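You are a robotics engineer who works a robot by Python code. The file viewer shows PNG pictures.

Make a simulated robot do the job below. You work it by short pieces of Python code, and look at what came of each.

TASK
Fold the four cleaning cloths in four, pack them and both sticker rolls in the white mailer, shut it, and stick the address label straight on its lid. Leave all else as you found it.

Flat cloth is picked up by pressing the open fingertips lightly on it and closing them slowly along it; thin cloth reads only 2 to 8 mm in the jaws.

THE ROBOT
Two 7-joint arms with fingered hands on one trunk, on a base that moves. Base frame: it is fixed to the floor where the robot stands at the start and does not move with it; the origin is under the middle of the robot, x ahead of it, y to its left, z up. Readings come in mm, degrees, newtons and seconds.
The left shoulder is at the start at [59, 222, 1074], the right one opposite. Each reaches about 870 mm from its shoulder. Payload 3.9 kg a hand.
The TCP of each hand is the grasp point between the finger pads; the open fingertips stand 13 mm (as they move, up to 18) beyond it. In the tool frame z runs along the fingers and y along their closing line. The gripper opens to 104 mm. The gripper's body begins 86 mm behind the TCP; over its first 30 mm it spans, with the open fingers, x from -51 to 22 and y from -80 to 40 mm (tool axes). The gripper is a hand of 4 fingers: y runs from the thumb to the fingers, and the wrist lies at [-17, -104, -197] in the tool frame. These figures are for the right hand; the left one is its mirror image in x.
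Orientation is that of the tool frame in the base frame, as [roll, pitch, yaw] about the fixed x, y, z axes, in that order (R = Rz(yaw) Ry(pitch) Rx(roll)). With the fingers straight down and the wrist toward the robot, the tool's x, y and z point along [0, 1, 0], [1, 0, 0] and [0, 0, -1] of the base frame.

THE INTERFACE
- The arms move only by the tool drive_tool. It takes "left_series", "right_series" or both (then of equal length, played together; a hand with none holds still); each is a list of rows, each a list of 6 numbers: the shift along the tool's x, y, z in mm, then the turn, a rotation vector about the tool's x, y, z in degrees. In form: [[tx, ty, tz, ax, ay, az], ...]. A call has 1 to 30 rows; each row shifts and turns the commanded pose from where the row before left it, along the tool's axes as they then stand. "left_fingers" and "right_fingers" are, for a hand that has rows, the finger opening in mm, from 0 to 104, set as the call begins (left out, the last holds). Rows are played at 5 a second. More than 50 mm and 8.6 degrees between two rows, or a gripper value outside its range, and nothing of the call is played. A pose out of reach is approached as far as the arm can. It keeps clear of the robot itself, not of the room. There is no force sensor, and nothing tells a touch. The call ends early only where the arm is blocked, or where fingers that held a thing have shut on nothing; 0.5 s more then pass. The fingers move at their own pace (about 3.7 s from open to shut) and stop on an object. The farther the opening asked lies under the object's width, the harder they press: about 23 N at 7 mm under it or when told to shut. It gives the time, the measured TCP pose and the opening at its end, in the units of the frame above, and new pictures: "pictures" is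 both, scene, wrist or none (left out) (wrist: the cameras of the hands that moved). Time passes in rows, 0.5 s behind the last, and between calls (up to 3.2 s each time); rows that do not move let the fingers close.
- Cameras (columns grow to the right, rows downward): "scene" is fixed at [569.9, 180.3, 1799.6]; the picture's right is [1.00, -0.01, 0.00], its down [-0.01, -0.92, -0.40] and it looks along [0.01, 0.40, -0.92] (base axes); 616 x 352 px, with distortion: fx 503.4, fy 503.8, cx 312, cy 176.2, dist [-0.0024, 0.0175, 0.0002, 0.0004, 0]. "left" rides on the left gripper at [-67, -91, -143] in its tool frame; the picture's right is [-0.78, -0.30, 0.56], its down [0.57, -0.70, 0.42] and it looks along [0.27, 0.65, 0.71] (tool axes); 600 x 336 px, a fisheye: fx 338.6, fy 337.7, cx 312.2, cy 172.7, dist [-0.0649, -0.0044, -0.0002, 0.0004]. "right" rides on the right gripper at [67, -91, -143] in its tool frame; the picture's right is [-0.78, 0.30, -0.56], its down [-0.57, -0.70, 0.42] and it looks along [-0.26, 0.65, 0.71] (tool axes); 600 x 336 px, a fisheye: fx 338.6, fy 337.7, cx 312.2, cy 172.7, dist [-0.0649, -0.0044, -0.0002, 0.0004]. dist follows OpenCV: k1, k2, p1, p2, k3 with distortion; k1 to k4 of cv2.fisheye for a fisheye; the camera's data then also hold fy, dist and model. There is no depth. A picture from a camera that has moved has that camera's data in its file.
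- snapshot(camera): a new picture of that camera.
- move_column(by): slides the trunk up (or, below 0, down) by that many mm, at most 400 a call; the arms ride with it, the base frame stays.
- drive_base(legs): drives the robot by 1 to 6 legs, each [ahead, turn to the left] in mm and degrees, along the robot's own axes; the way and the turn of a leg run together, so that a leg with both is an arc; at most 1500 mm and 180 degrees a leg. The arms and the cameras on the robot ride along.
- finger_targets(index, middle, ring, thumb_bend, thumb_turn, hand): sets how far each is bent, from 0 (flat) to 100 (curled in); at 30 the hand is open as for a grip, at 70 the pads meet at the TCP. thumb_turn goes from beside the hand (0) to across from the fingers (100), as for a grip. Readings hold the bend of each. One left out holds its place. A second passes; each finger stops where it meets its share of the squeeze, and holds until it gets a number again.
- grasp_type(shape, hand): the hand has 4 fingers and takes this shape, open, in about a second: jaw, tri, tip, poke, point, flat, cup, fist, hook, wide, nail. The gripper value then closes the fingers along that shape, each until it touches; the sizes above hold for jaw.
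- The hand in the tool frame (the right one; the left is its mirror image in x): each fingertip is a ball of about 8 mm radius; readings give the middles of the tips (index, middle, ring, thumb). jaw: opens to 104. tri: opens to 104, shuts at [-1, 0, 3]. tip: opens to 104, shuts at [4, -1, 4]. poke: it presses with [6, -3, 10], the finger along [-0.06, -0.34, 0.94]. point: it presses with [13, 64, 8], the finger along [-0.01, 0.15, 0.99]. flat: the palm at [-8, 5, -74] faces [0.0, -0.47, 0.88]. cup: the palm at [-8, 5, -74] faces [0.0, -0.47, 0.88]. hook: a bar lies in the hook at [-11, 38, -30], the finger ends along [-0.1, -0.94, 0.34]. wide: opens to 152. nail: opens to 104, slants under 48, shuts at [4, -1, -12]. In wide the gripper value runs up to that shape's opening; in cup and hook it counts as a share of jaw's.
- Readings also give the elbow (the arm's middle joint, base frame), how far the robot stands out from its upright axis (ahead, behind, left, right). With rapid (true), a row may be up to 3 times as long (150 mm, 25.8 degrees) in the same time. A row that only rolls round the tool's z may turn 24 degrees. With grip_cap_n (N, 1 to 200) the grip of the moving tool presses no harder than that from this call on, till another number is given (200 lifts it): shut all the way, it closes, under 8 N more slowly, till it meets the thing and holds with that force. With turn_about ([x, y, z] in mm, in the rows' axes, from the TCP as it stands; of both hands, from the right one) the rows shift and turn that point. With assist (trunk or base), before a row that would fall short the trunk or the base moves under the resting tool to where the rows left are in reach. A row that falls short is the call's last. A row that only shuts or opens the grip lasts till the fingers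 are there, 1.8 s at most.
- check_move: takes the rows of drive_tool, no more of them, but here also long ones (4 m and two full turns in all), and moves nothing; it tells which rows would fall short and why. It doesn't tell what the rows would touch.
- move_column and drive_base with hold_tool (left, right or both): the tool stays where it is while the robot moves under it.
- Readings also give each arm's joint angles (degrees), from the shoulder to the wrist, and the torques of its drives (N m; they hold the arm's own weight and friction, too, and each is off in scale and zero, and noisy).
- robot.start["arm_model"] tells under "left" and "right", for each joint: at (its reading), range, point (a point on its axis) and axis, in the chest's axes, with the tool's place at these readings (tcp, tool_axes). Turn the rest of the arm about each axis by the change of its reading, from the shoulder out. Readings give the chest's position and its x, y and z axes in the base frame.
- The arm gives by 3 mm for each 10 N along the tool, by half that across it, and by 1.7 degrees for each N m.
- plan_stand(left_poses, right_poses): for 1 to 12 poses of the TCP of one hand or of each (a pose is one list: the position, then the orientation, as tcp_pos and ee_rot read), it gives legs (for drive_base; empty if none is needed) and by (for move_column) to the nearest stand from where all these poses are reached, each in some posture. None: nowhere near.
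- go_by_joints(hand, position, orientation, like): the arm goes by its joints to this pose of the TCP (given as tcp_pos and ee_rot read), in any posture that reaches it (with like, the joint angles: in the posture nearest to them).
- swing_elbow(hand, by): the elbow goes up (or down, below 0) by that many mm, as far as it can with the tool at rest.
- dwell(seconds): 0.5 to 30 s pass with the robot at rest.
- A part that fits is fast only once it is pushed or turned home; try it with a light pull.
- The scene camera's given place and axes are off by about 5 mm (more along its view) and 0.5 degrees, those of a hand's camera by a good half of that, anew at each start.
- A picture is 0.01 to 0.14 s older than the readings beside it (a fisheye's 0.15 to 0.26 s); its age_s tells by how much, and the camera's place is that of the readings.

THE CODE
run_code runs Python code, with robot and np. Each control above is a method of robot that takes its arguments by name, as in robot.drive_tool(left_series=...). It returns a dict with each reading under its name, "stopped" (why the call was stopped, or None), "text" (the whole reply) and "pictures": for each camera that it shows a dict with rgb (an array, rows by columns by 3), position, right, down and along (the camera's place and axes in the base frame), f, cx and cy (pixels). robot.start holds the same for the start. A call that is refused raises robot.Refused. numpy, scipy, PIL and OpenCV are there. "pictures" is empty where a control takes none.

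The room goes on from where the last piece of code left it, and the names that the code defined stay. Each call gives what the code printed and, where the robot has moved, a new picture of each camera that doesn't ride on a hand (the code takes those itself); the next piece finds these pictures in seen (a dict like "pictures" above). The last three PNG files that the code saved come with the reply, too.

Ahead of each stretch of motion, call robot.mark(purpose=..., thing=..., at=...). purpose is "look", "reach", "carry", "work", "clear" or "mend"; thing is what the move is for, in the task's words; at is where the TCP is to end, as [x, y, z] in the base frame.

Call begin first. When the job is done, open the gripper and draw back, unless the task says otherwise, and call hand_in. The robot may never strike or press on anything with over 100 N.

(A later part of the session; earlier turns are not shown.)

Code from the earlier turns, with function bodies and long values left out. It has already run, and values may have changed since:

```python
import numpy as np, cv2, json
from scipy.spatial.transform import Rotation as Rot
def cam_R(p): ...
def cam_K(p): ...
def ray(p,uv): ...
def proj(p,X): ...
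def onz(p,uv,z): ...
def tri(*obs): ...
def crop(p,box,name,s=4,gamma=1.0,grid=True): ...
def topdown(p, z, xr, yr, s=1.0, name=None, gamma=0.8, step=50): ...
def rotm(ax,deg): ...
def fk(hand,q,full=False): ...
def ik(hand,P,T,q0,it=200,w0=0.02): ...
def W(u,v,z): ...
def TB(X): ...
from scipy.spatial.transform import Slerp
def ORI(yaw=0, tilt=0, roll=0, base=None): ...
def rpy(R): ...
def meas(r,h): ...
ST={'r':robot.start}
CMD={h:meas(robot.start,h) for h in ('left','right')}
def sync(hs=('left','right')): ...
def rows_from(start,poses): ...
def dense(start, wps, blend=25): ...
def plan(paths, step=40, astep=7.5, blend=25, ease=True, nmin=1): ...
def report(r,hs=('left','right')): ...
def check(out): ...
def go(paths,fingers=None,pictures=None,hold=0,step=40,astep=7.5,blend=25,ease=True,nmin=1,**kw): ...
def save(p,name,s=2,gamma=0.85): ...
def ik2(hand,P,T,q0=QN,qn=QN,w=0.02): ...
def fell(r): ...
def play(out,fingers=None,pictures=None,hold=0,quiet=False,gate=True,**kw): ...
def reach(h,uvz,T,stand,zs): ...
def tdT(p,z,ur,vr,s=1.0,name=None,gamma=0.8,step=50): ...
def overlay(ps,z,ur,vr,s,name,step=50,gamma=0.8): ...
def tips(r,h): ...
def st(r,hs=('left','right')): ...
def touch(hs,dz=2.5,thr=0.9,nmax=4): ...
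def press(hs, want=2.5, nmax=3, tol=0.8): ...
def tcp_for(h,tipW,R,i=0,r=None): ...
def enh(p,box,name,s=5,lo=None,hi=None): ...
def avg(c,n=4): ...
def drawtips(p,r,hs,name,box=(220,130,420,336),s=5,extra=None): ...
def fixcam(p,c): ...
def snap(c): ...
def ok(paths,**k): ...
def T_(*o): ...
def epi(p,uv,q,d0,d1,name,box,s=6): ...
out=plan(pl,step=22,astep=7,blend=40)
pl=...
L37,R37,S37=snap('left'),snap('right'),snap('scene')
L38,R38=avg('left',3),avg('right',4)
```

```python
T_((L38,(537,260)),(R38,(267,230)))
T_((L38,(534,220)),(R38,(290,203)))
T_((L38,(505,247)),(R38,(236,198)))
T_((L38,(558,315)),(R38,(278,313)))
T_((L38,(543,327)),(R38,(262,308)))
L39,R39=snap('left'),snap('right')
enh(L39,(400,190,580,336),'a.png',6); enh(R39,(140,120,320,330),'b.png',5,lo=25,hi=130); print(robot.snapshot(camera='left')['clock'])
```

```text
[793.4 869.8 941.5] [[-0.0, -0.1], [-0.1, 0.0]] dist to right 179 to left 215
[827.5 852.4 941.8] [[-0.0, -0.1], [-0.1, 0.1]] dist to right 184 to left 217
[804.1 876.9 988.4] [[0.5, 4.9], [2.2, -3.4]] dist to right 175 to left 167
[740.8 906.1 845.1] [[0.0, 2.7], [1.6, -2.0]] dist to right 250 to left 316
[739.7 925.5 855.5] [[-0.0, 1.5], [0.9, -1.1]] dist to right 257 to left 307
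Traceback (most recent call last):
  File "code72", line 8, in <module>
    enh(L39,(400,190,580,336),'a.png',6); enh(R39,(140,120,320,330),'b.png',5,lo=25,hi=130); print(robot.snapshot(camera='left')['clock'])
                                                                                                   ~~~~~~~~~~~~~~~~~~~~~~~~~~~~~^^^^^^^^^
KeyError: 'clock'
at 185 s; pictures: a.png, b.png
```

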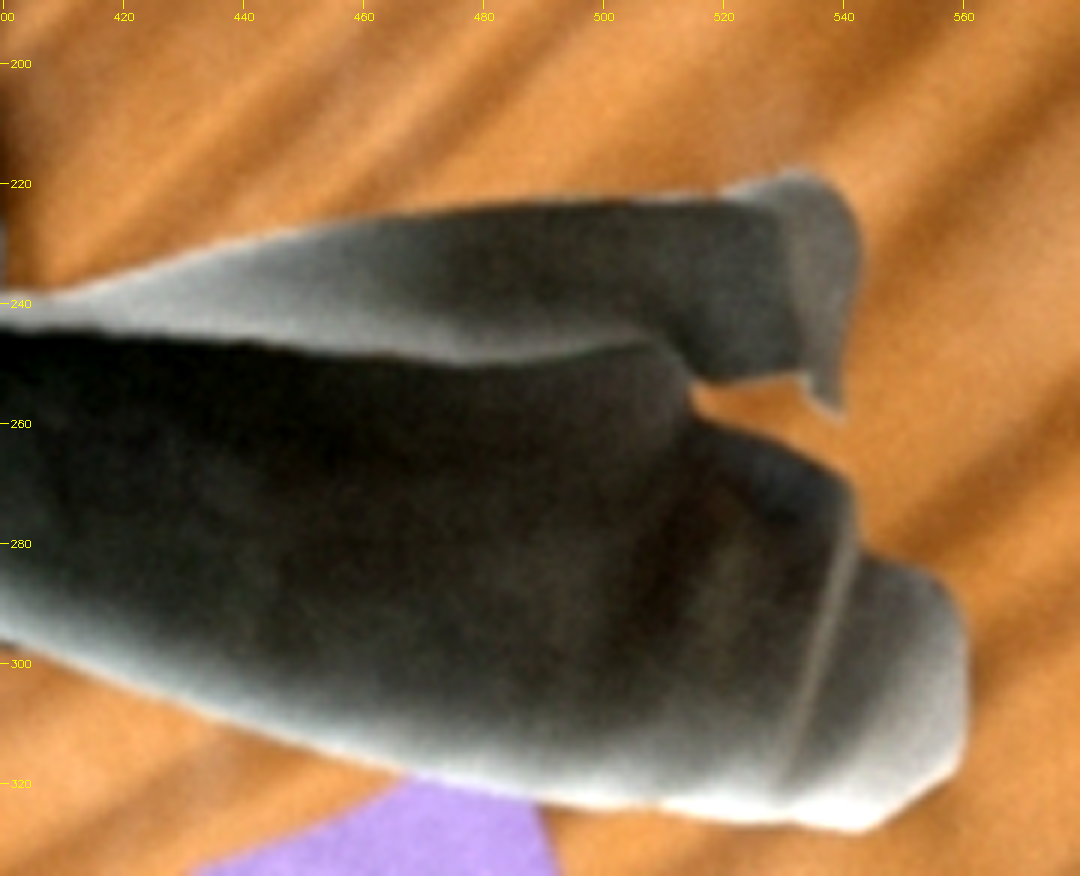

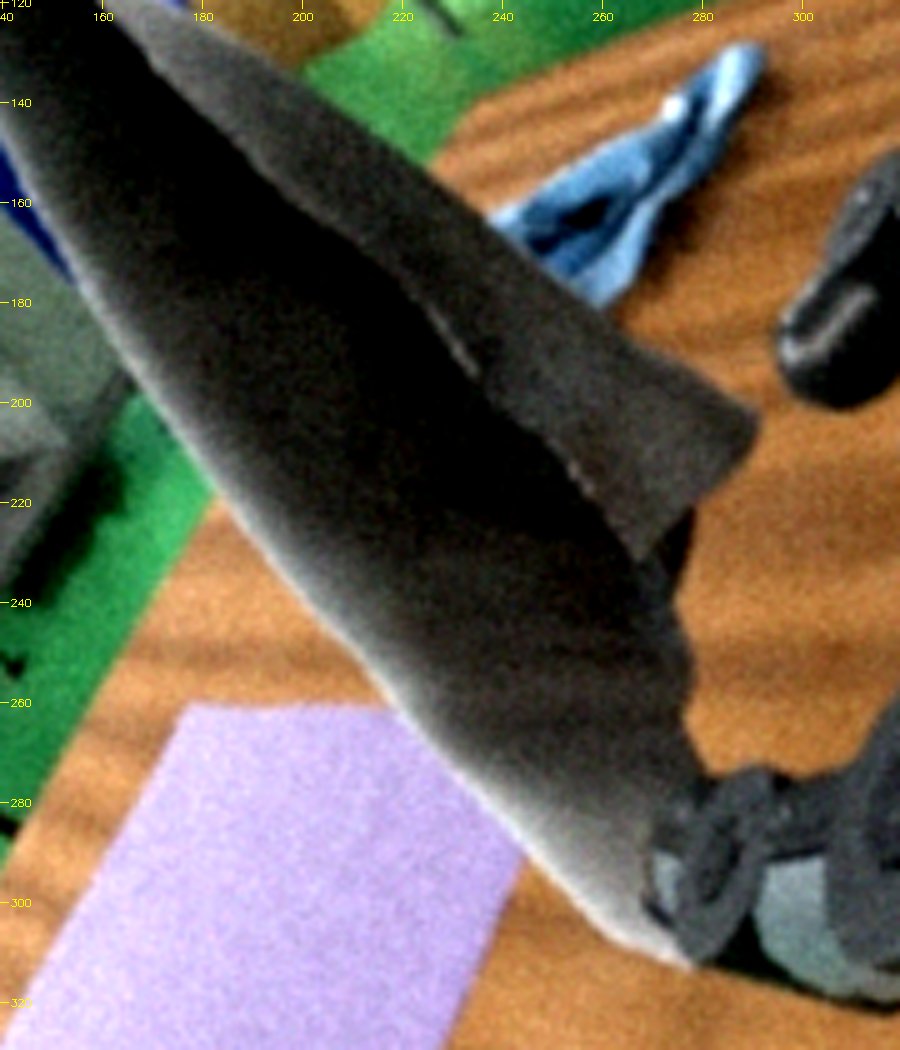

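```python
Dp=TB(meas(ST['r'],'left')[0])
for lyaw,psi,roll in [(0,-85,70),(0,-75,75),(25,-65,75),(40,-50,75),(25,-75,75)]:
    A=np.array([810,900,941.])+rotm([0,0,1],lyaw)@np.array([-17,-30,0]); Rr=ORI(psi,0,roll)
    Pa=W(*A)+[0,0,12]; z=Rr[:,2]
    Rl=rotm([0,0,1],lyaw)@CMD['left'][1]
    print(lyaw,psi,roll,ok({'left':[(CMD['left'][0],Rl),(CMD['left'][0],Rl)],'right':[(Pa-70*z,Rr),(Pa+12*z,Rr)]}),reach('right',TB(Pa),Rr,(255,968),1428),reach('left',Dp,Rl,(255,968),1428))
```

```text
0 -85 70 ok (array([-10., -11., -25.,  73., -90., -54., 171.]), 14, 10) (array([  41.,   -3.,  -57.,   83.,  -20., -103.,   52.]), 0, 0)
0 -75 75 ok (array([-15., -11., -21.,  87.,  79.,  40.,  -4.]), 0, 0) (array([  41.,   -3.,  -57.,   83.,  -20., -103.,   52.]), 0, 0)
25 -65 75 ok (array([-15., -11., -15.,  89.,  78.,  23.,  -6.]), 0, 0) (array([  80.,    5.,  -87.,   75.,   43., -114.,  102.]), 0, 0)
40 -50 75 ok (array([-14., -14.,  -9.,  87.,  41.,   4.,  25.]), 0, 0) (array([  88.,   -1.,  -93.,   62.,   63., -114.,  112.]), 0, 0)
25 -75 75 ok (array([-12., -11., -20.,  85.,  80.,  39.,  -5.]), 0, 0) (array([  80.,    5.,  -87.,   75.,   43., -114.,  102.]), 0, 0)
at 185 s; pictures: scene
```

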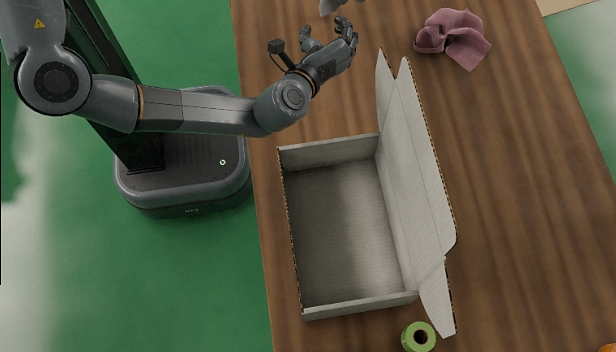

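```python
Rr=ORI(-72,0,78); zt=Rr[:,2]; yt=Rr[:,1]
A=W(793.4,869.8,941.5)
Pg=A+14*zt+6*yt+[0,0,13]
robot.mark(purpose="mend",thing="grey cleaning cloth",at=Pg.tolist())
r=go({'right':[(W(715,790,985),ORI(-45,0,75)),(Pg-48*zt,Rr)]},fingers={'right':36},step=30,blend=40)
R40,L40=avg('right',3),snap('left')
drawtips(R40,r,['right'],'a.png',box=(140,80,420,336),s=4); enh(L40,(400,170,600,336),'b.png',5)
print(proj(R40,[A,W(827.5,852.4,941.8)]),proj(L40,[A]))
```

```text
right uvz [765.2 853.1 961.8] err [ 1.6 -0.7  0.2] aerr [0.2 0.2 0.1] gap 35.3 q [ -7.  15. -42.  94. 101.  58.   1.]
t 189.7
[[293.8 271.3]
 [280.3 242. ]] [[536.6 259.8]]
at 190 s; pictures: scene, a.png, b.png
```

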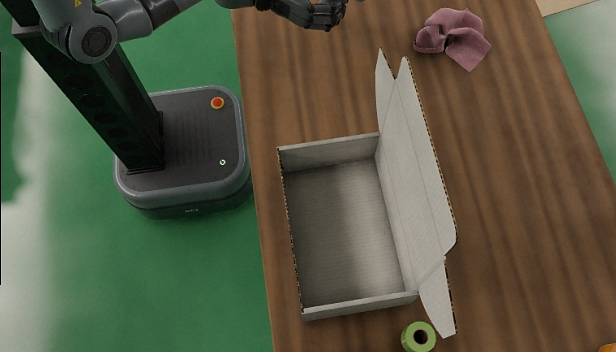

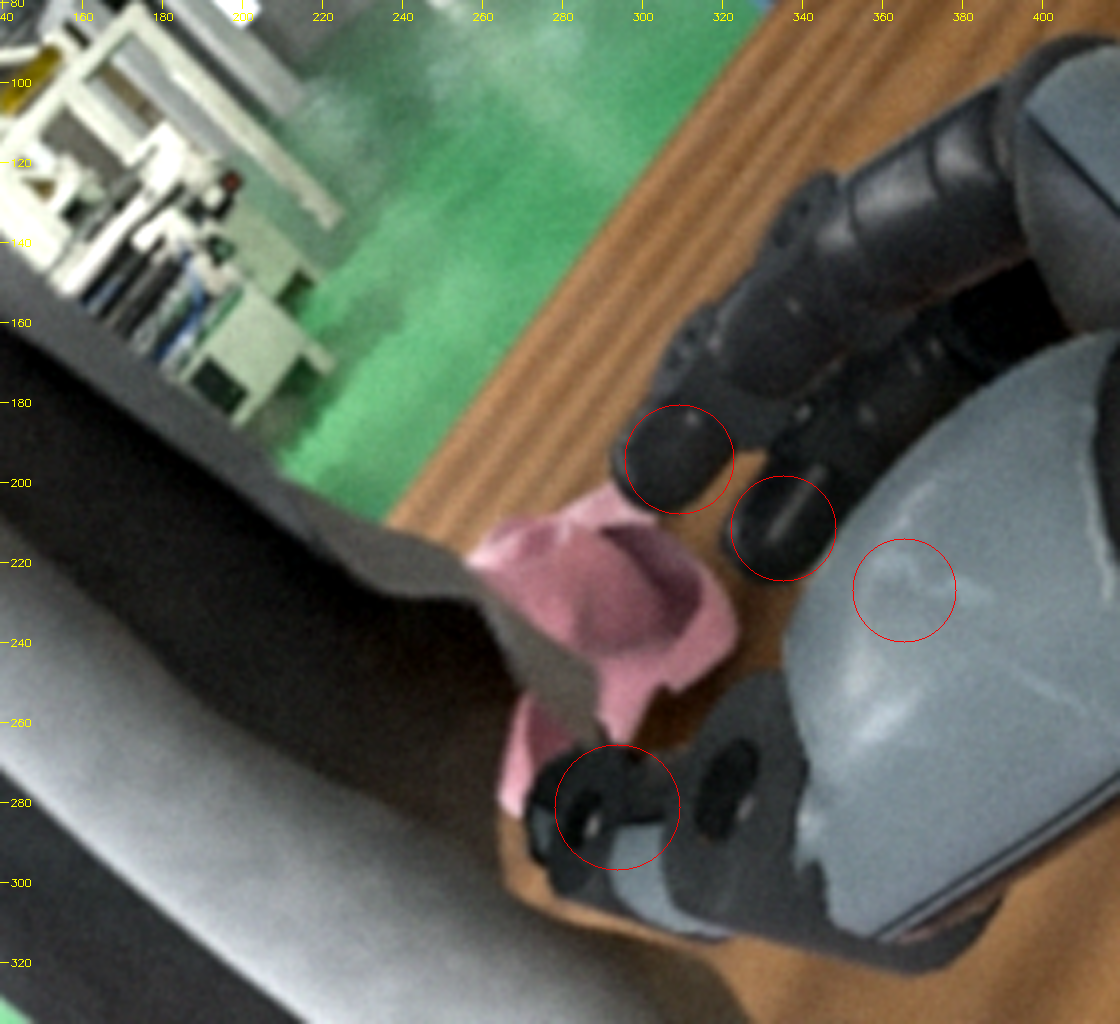

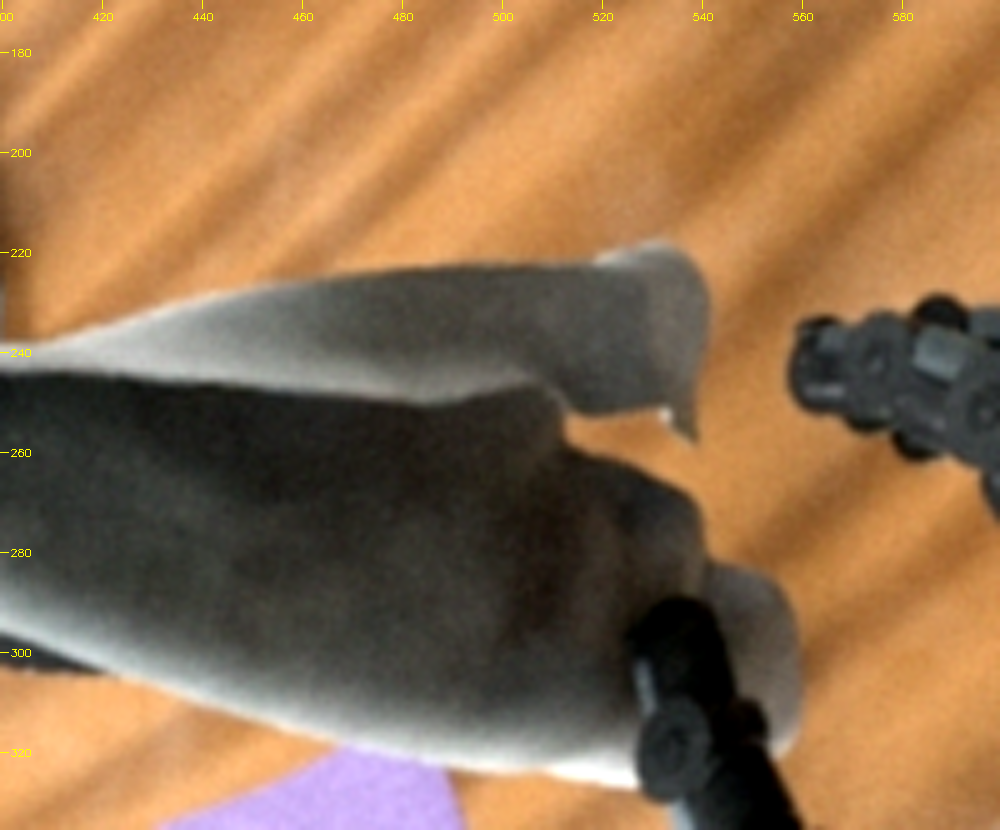

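```python
r=go({'right':[(Pg+2*yt,Rr)]},step=10)
R41,L41=avg('right',2),snap('left')
drawtips(R41,r,['right'],'a.png',box=(140,80,420,336),s=4); drawtips(L41,r,['right'],'b.png',box=(400,170,600,336),s=5)
```

```text
right uvz [810.5 865.9 951.8] err [ 1.6 -0.5  0.2] aerr [0.2 0.1 0.1] gap 35.3 q [  0.  11. -41.  84. 102.  57.   2.]
t 192.1
at 192 s; pictures: scene, a.png, b.png
```

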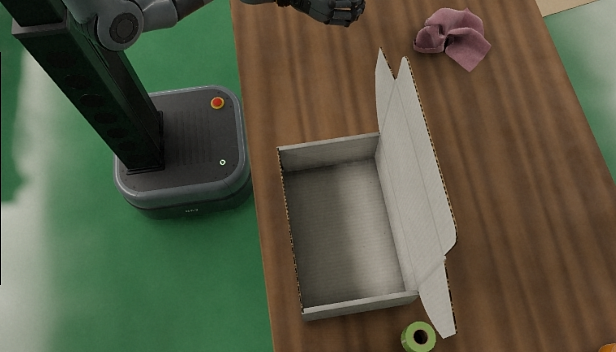

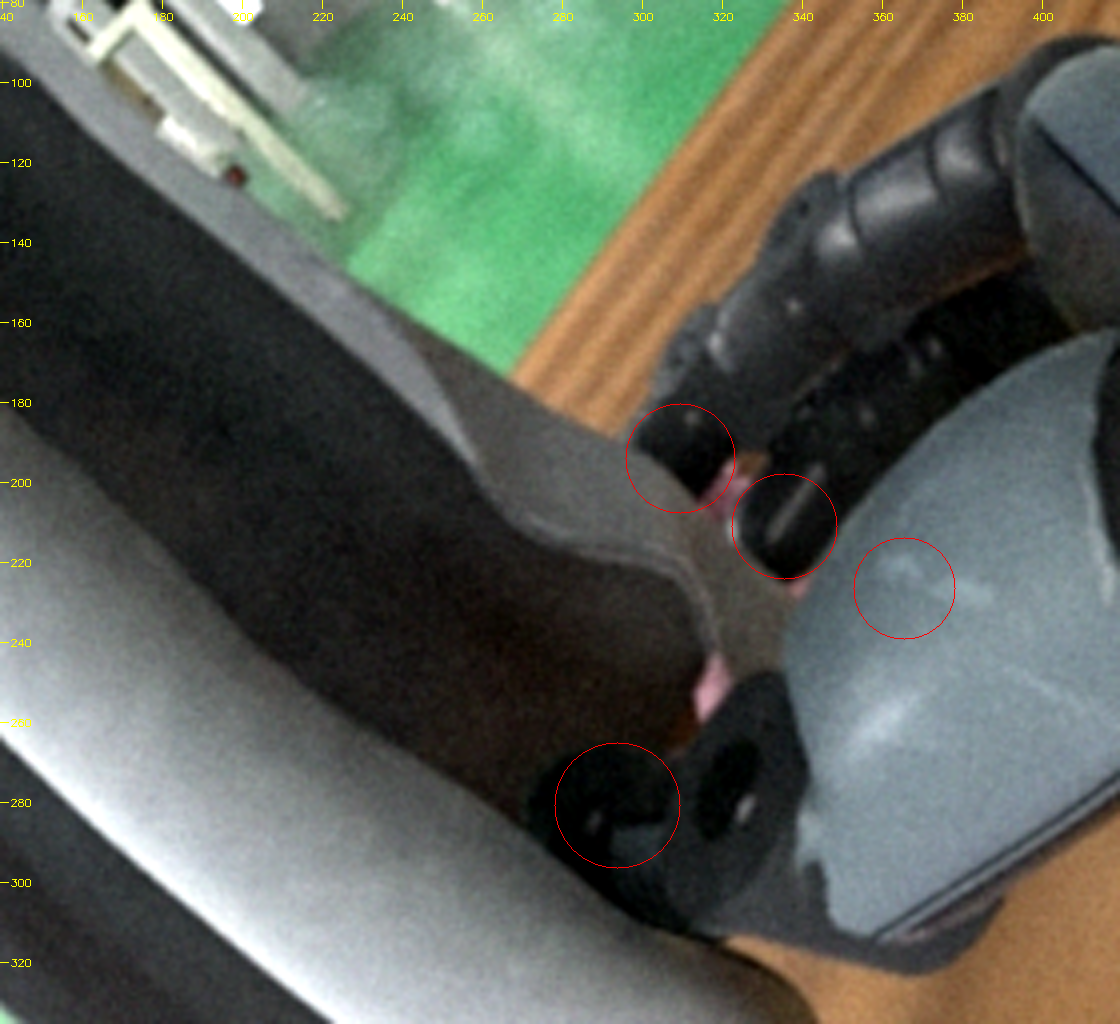

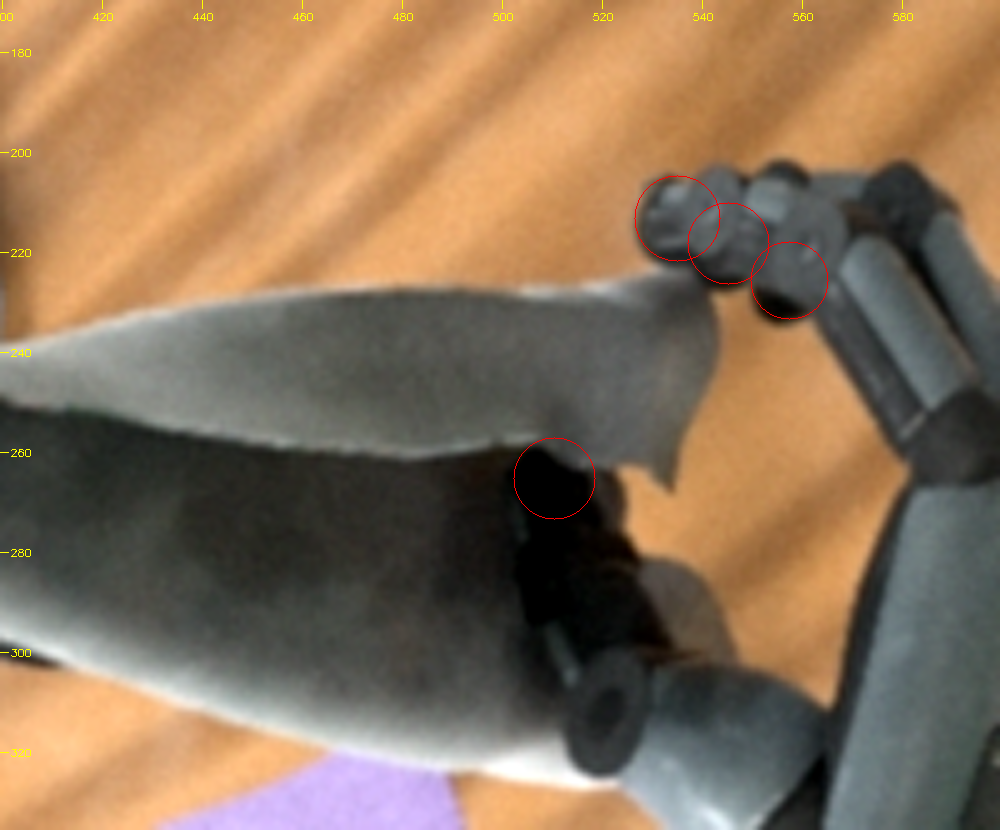

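```python
r=play({'right':[]},fingers={'right':0},hold=7); print(r['right_fingertips'])
La=snap('left'); drawtips(La,r,['right'],'a.png',box=(400,170,600,336),s=4)
pl={'left':[(W(812,912,1150),ORI(0,10,20)),(W(815,922,1135),ORI(0,10,8)),(W(820,925,1095),ORI(-3,10,-3))],
    'right':[(W(800,810,985),ORI(-45,0,68)),(W(805,745,1030),ORI(-15,5,38)),(W(820,715,1095),ORI(3,10,3))]}
out=plan(pl,step=24,astep=7.5,blend=40)
print([round(np.linalg.norm(a[0]-b[0])) for a,b in zip(out['left'],out['right'])]); print(check(out).split('\n')[0])
```

```text
right uvz [810.4 865.8 951.8] err [ 1.5 -0.6  0.2] aerr [0.2 0.2 0.1] gap 0.0 q [  0.  11. -41.  84. 102.  57.   2.]
t 196.6
[[6.8, 3.1, 3.8], [-10.6, 2.5, 3.9], [-29.3, -0.3, 0.7], [-1.9, -6.9, 2.9]]
[200, 196, 194, 193, 192, 193, 194, 196, 198, 199, 200, 200, 201, 203, 207, 210]
right hand would fall short: row 14, 15, 16 (row 14: joint 3, 5 at its end (1 is at the shoulder); short by 15.0 mm and 8.0 degrees; another posture of the arm reaches the last pose; with assist the robot looks for a place from which the rows are in reach)
at 197 s; pictures: scene, a.png
```

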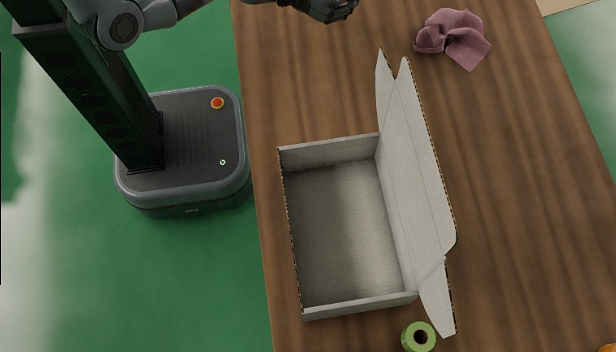

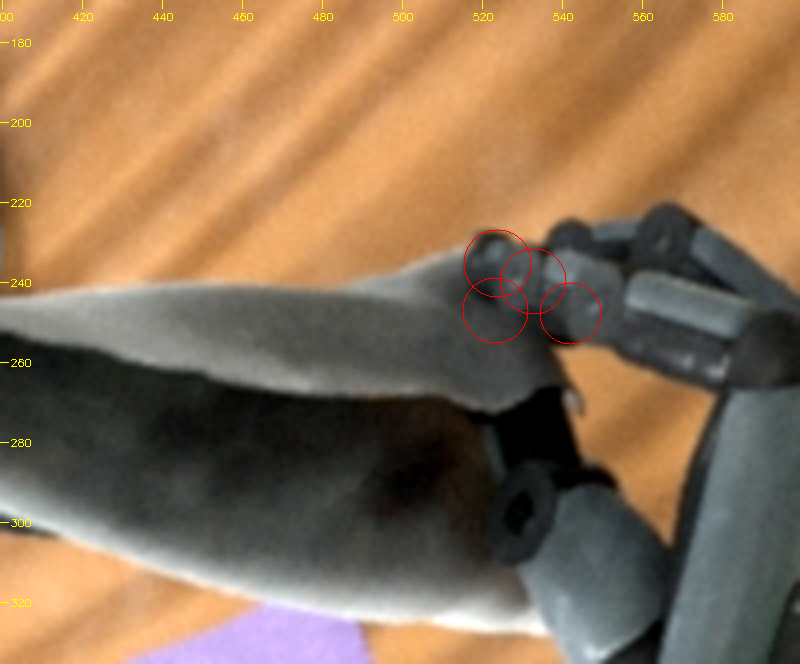

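```python
def track(h,poses,r=None):
    # rough least-motion joint tracking along a path
    r=r or ST['r']; q=np.array(r[h+'_joint angles'],float); C=np.array(r['chest position']); A=np.array(r['chest axes']); qs=[]
    prev=CMD[h]
    for P,R in poses:
        sl=Slerp([0,1],Rot.from_matrix([prev[1],R]))
        for s in (0.34,0.67,1):
            q,e,ea=ik(h,A@(prev[0]+(P-prev[0])*s-C),A@sl(s).as_matrix(),q,it=6,w0=0)
        prev=(P,R); qs.append(np.r_[q,e,ea])
    return np.array(qs)
Lp=[(W(812,912,1150),ORI(0,10,20)),(W(815,922,1135),ORI(0,10,8)),(W(820,925,1095),ORI(-3,10,-3))]
for a,b,c in [((-25,0,75),(0,0,55),(3,10,3)),((-25,0,75),(10,5,50),(10,10,3)),((-30,0,75),(0,-10,50),(3,0,3)),((-60,0,55),(-35,0,20),(0,10,3)),((-25,0,75),(5,15,45),(3,15,10))]:
    out=plan({'left':Lp,'right':[(W(800,810,985),ORI(*a)),(W(805,745,1030),ORI(*b)),(W(820,720,1095),ORI(*c))]},step=24,astep=7.5,blend=40)
    print(a,b,c,check(out).split('\n')[0][:120]); print(track('right',out['right'])[[5,10,-1]].round(0))
```

```text
(-25, 0, 75) (0, 0, 55) (3, 10, 3) every row is in reach
[[  1.  42. -40.  97.  99.  17.  19.   0.   0.]
 [ 38.  73. -84.  96.  52.  19.  81.   0.   0.]
 [ 22.  73. -52. 119.  16. -44.  72.   0.   0.]]
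(-25, 0, 75) (10, 5, 50) (10, 10, 3) every row is in reach
[[  1.  42. -40.  97. 101.  18.  17.   0.   0.]
 [ 31.  68. -78.  94.  53.  22.  74.   0.   0.]
 [ 34.  81. -67. 118.  16. -33.  76.   0.   0.]]
(-30, 0, 75) (0, -10, 50) (3, 0, 3) every row is in reach
[[ -0.  43. -39.  98. 101.  16.  18.   0.   0.]
 [ 31.  72. -61. 100. 122. -11.  15.   0.   0.]
 [ 51.  80. -79. 118.  34. -42.  75.   0.   0.]]
(-60, 0, 55) (-35, 0, 20) (0, 10, 3) right hand would fall short: row 6, 7, 8, 9, 10, 11 (row 6: joint 5 at its end (1 is at the shoulder); short by 5.0 mm a
[[   2.   41.  -30.  111.  164.   54.  -60.   13.    4.]
 [  -1.  -20.   22.  114.  164.   63. -172.   49.   12.]
 [  -3.   11.   13.  120.  164.   69. -172.  147.   36.]]
(-25, 0, 75) (5, 15, 45) (3, 15, 10) every row is in reach
[[  1.  42. -40.  97.  99.  17.  19.   0.   0.]
 [ 19.  66. -62.  99.  63.  16.  51.   0.   0.]
 [  2.  57. -28. 118.  18. -41.  52.   0.   0.]]
at 197 s; pictures: scene
```

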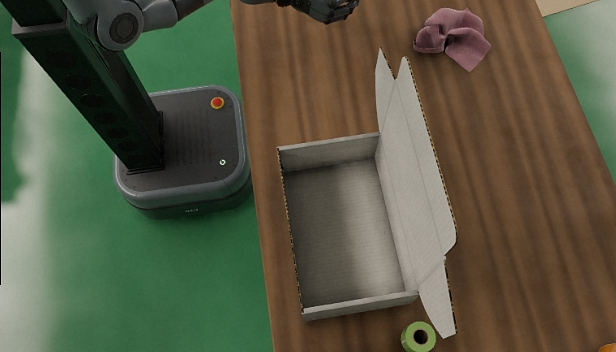

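```python
out=plan({'left':Lp,'right':[(W(800,810,985),ORI(-25,0,75)),(W(805,750,1030),ORI(5,15,45)),(W(820,718,1095),ORI(3,12,8))]},step=24,astep=7.5,blend=40)
r=play(out)
L42,R42,S42=snap('left'),snap('right'),snap('scene')
save(L42,'a.png'); save(R42,'b.png'); crop(S42,(260,0,460,120),'c.png',5)
```

```text
left uvz [ 820.2  925.9 1096.2] err [0.2 0.9 1.2] aerr [-0.   0.1  0. ] gap 0.0 q [  76.   38. -102.  108.   20.  -67.  112.]
right uvz [ 821.7  717.5 1095.2] err [ 1.7 -0.5  0.2] aerr [-0.   0.1  0. ] gap 0.0 q [  6.  60. -31. 118.  21. -44.  54.]
t 200.7
at 201 s; pictures: scene, a.png, b.png, c.png
```

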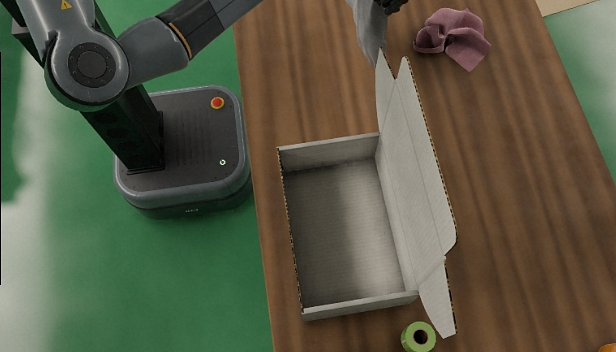

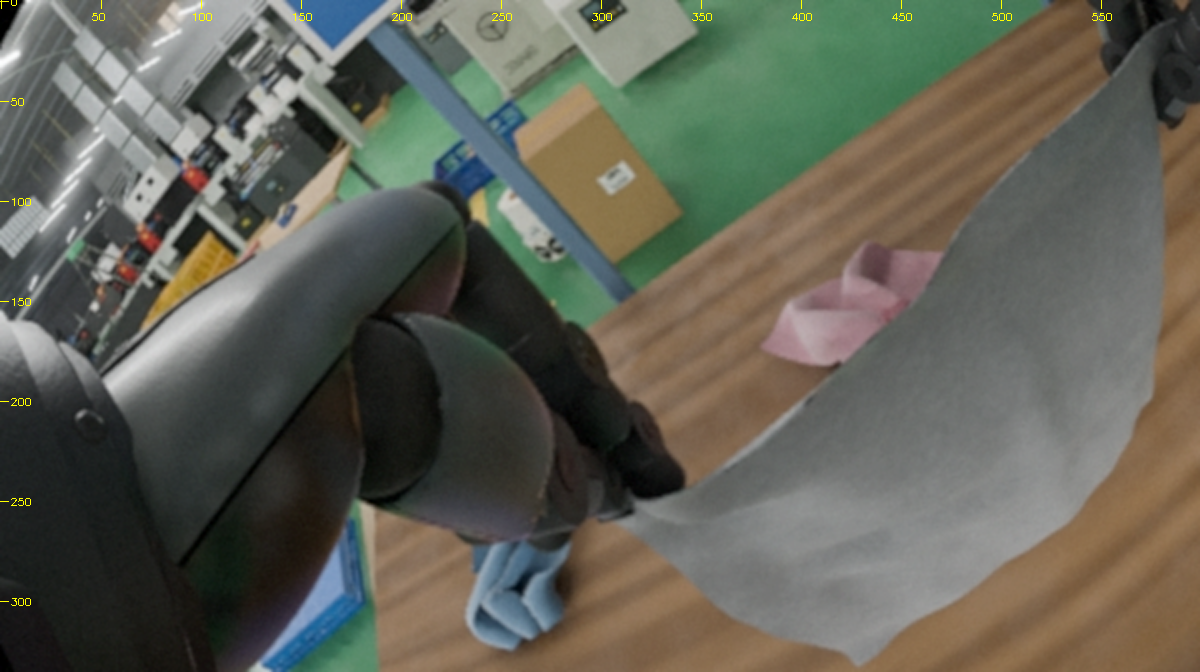

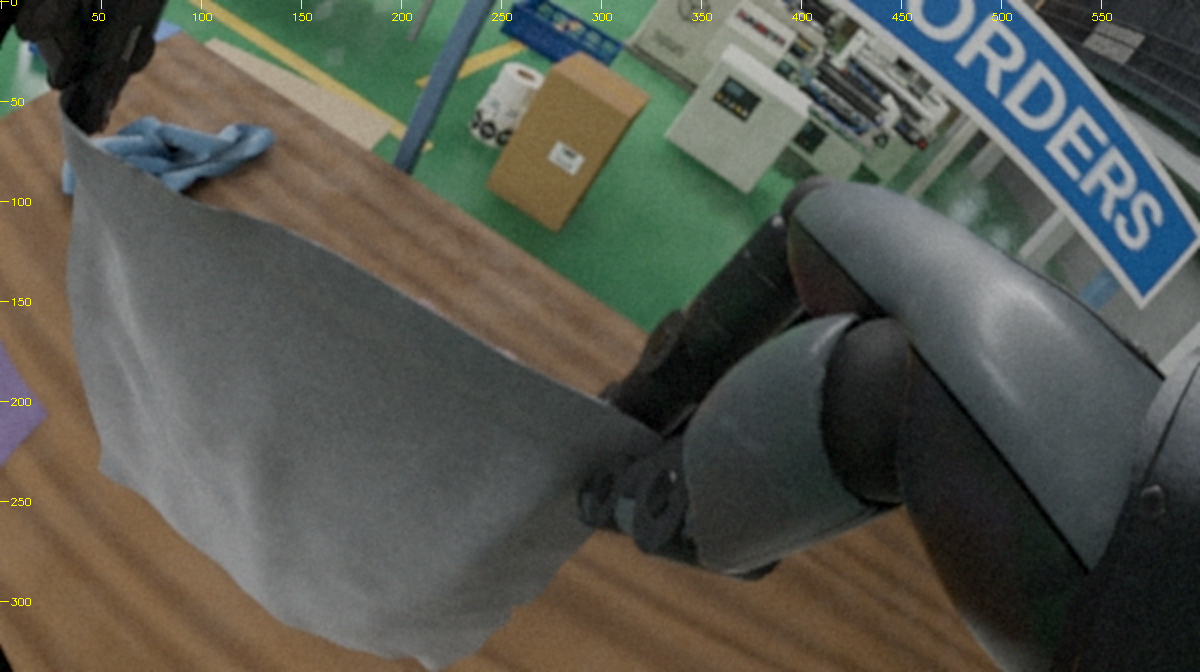

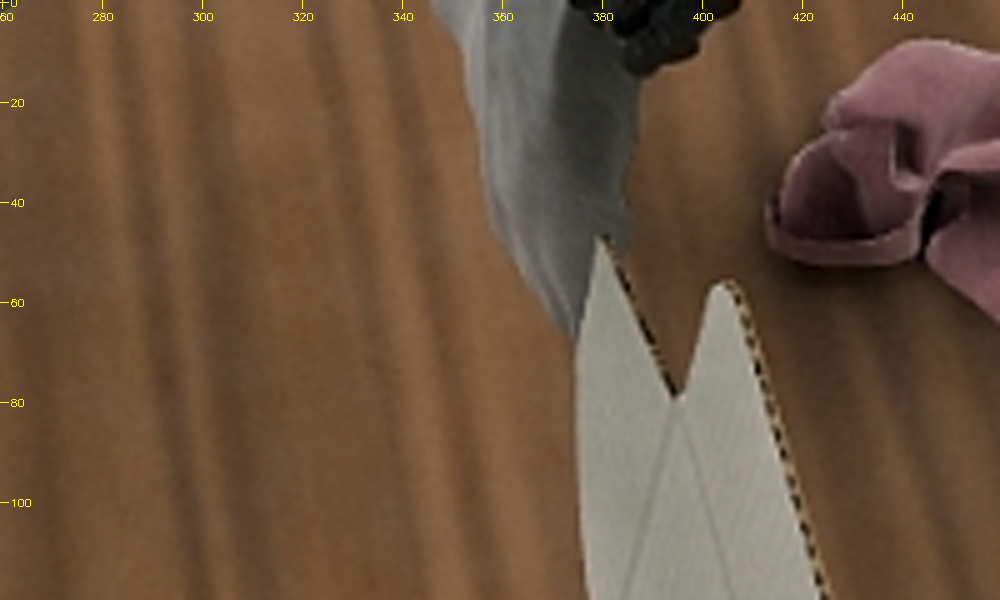

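```python
L43,R43=snap('left'),snap('right')
enh(L43,(290,0,600,336),'a.png',3); enh(R43,(0,20,350,336),'b.png',3)
T_((L42,(430,332)),(R42,(49,234)))
T_((L42,(577,196)),(R42,(217,334)))
T_((L42,(537,260)),(R42,(143,311)))
T_((L42,(318,258)),(R42,(31,60)))
T_((L42,(575,20)),(R42,(330,217)))
```

```text
[806.  928.7 876.5] [[1.1, 1.8], [1.0, -1.7]] dist to right 304 to left 220
[822.8 710.7 890. ] [[-0.0, 0.1], [-0.0, -0.0]] dist to right 205 to left 298
[806.6 789.7 867.9] [[-0.1, -0.1], [-0.1, 0.2]] dist to right 239 to left 266
[ 804.6  926.5 1099.1] [[-0.4, -0.6], [-0.4, 0.5]] dist to right 210 to left 16
[ 819.6  717.  1113.1] [[-3.0, -4.7], [-4.1, 5.5]] dist to right 18 to left 210
at 202 s; pictures: a.png, b.png
```

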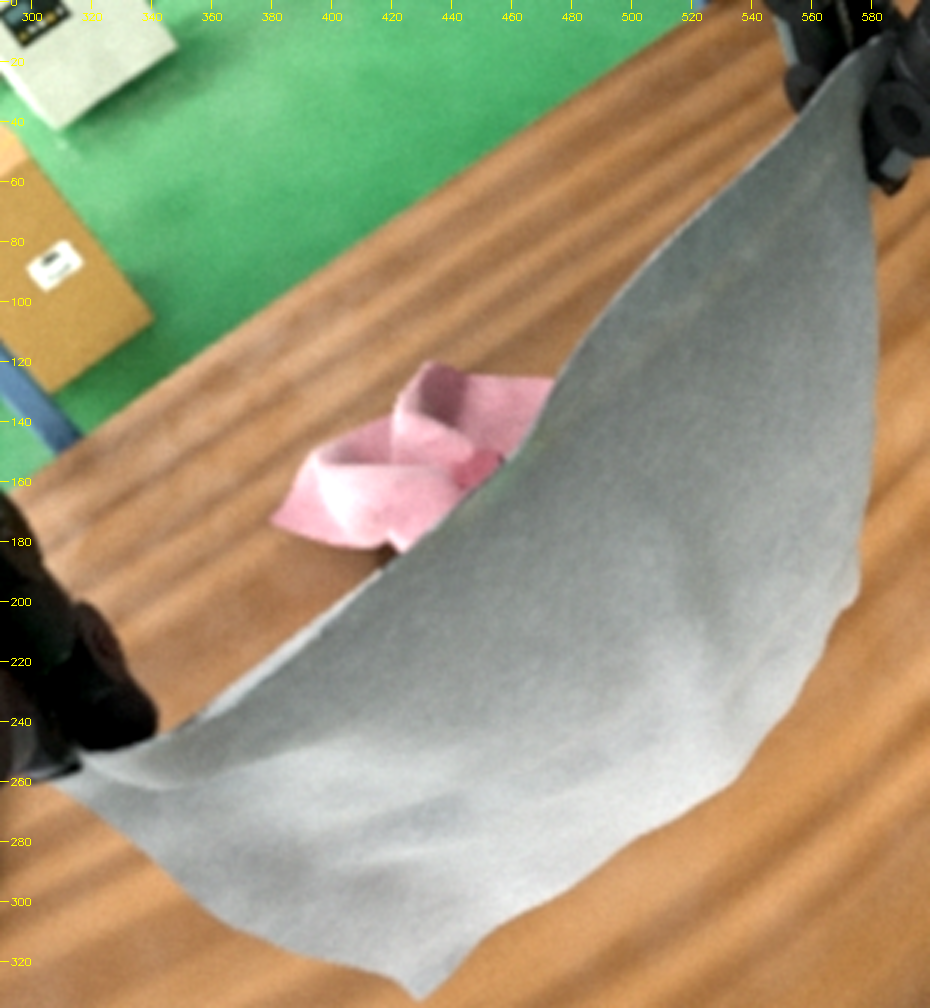

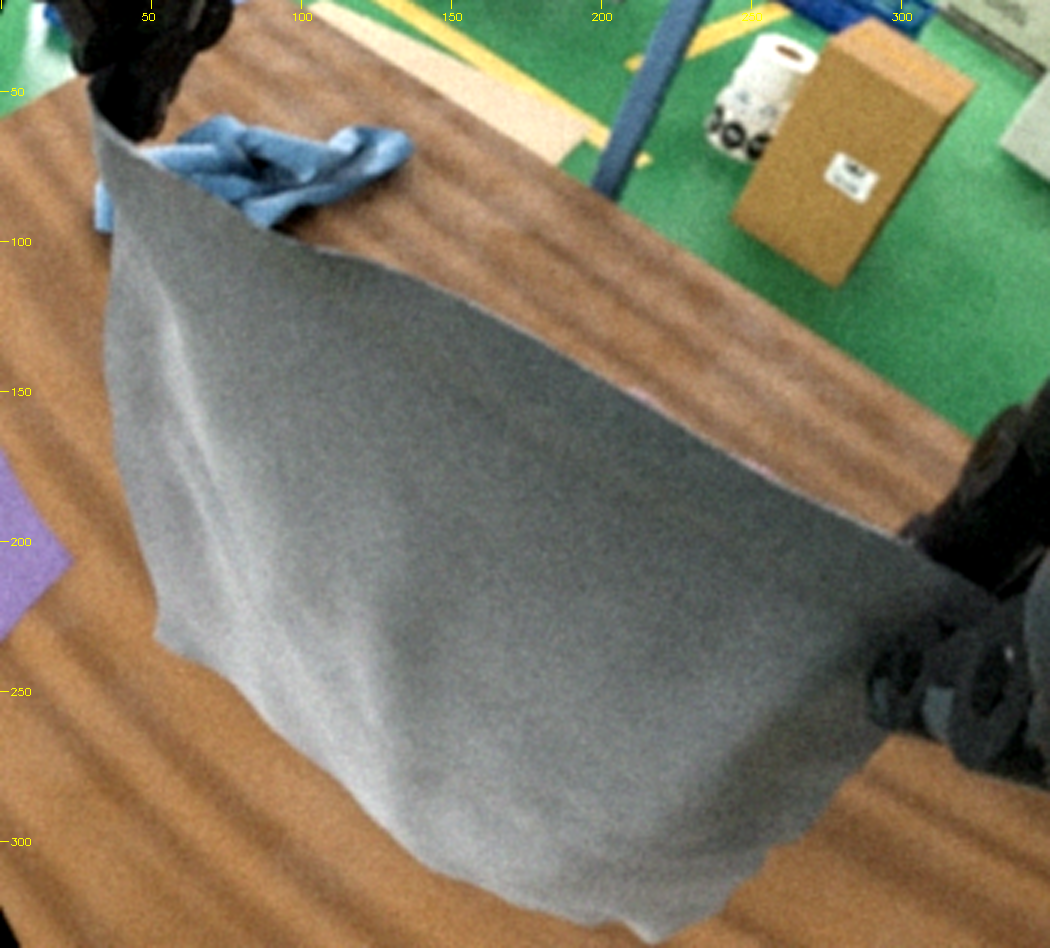

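```python
robot.mark(purpose="work",thing="grey cleaning cloth",at=W(625,948,908).tolist())
def two(path,dv=210,dz=0,du=0,yaw=3,roll=(3,6)):
    # path: list of (u, v_mid, z, tilt); left offset by du,dz
    return {'left':[(W(u+du,v+dv/2,z+dz),ORI(-yaw,t,-roll[0])) for u,v,z,t in path],'right':[(W(u,v-dv/2,z),ORI(yaw,t,roll[1])) for u,v,z,t in path]}
pl=two([(812,840,1055,10),(770,843,1015,10),(660,843,925,8),(625,843,908,3)],dz=6)
r=go(pl,step=20,blend=30)
L44,R44,S44=snap('left'),snap('right'),snap('scene')
save(L44,'a.png'); save(R44,'b.png'); overlay([L44,R44,S44],821,(580,840),(680,1010),1.5,'c.png',20)
```

```text
left uvz [624.9 948.1 914.9] err [-0.1  0.1  0.9] aerr [-0.1 -0.1  0.3] gap 0.0 q [  55.   30. -118.  107.   -2.  -75.  130.]
right uvz [626.  738.5 908.4] err [1.  0.5 0.4] aerr [-0.1 -0.1 -0.1] gap 0.0 q [-24.  47. -36. 113. -13. -33.  60.]
t 205.9
at 206 s; pictures: scene, a.png, b.png, c.png
```

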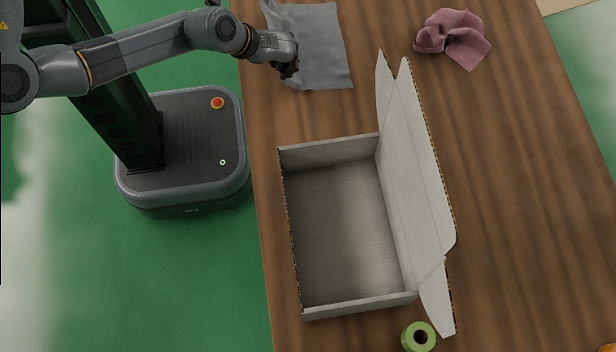

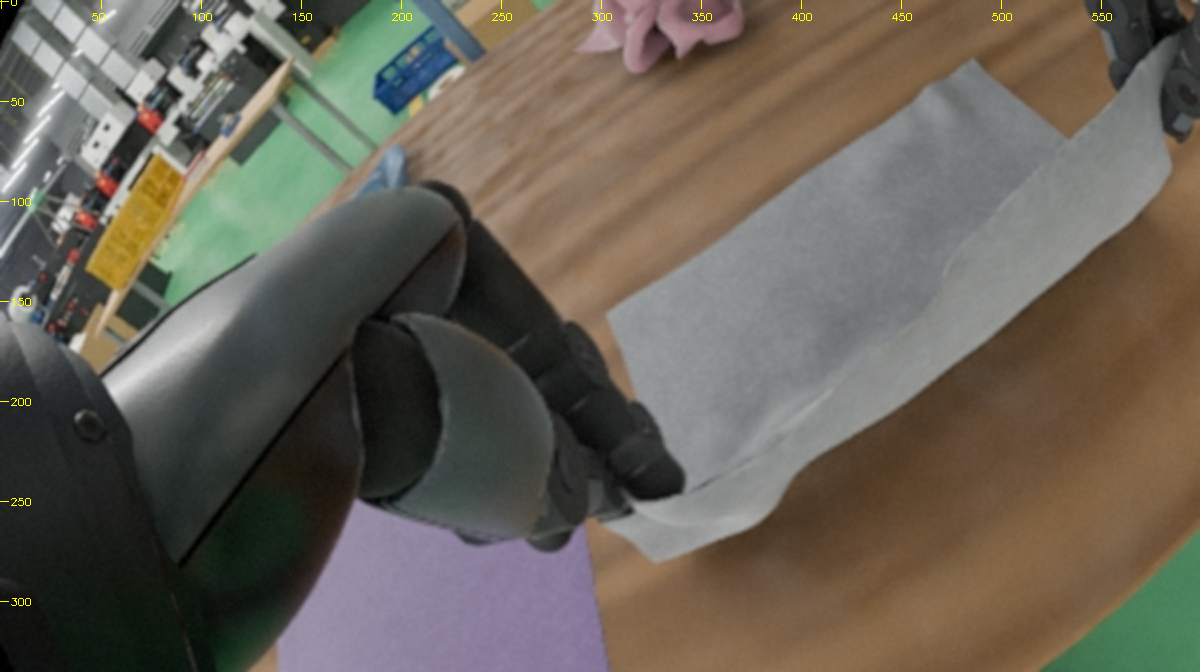

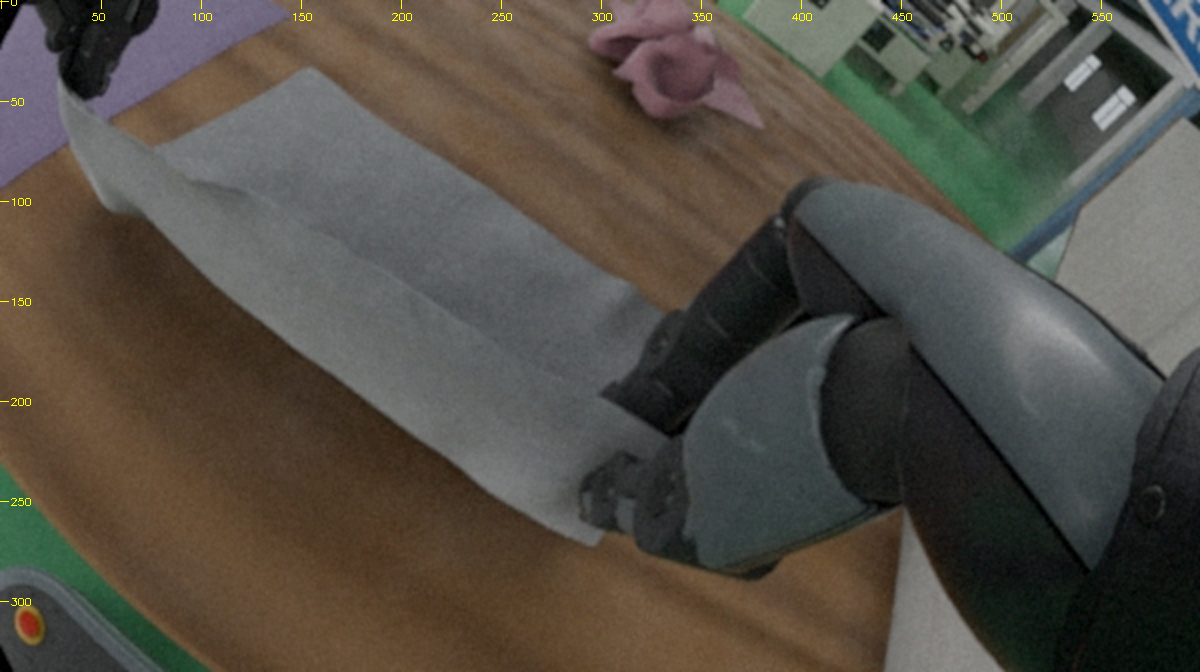

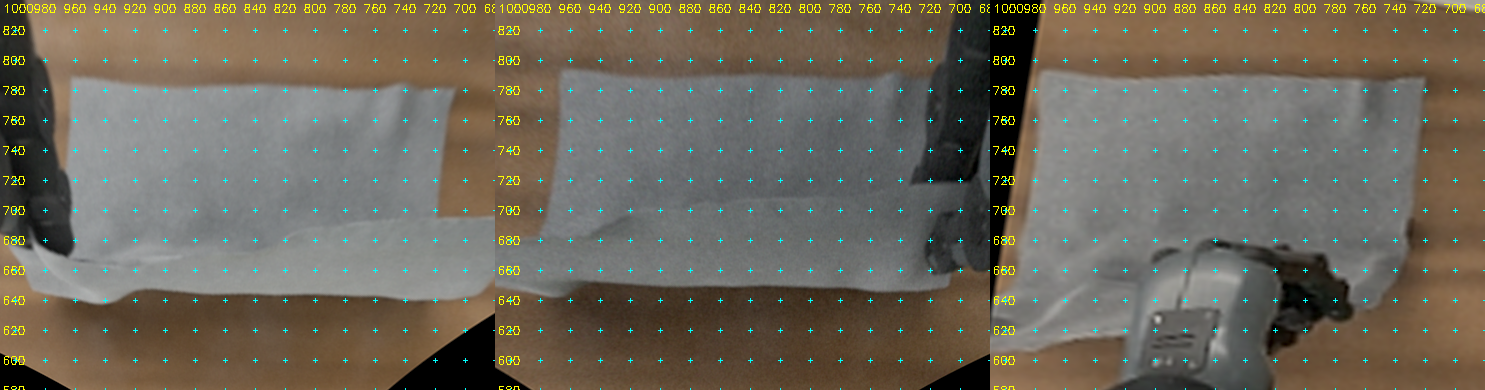

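```python
robot.mark(purpose="work",thing="grey cleaning cloth",at=W(778,948,843).tolist())
pl={'left':[(W(665,948,925),ORI(-3,-5,-3)),(W(735,948,872),ORI(-3,-24,-2)),(W(777,948,843),ORI(-2,-33,0))],
    'right':[(W(660,738,917),ORI(3,-5,5)),(W(724,738,868),ORI(3,-24,3)),(W(763,738,845),ORI(2,-33,0))]}
r=go(pl,step=18,blend=25)
L45,R45,S45=snap('left'),snap('right'),snap('scene')
save(L45,'a.png'); save(R45,'b.png'); overlay([L45,R45,S45],823,(580,840),(680,1010),1.5,'c.png',20)
```

```text
left uvz [776.5 948.2 844.3] err [-0.5  0.2  1.3] aerr [-0.  -0.1  0.1] gap 0.0 q [  61.    7. -104.   47.   78.  -48.   62.]
right uvz [763.6 738.6 845.2] err [0.6 0.6 0.2] aerr [ 0.1  0.  -0.2] gap 0.0 q [ 28.  33. -53.  69.  45. -63.  33.]
t 208.8
at 209 s; pictures: scene, a.png, b.png, c.png
```

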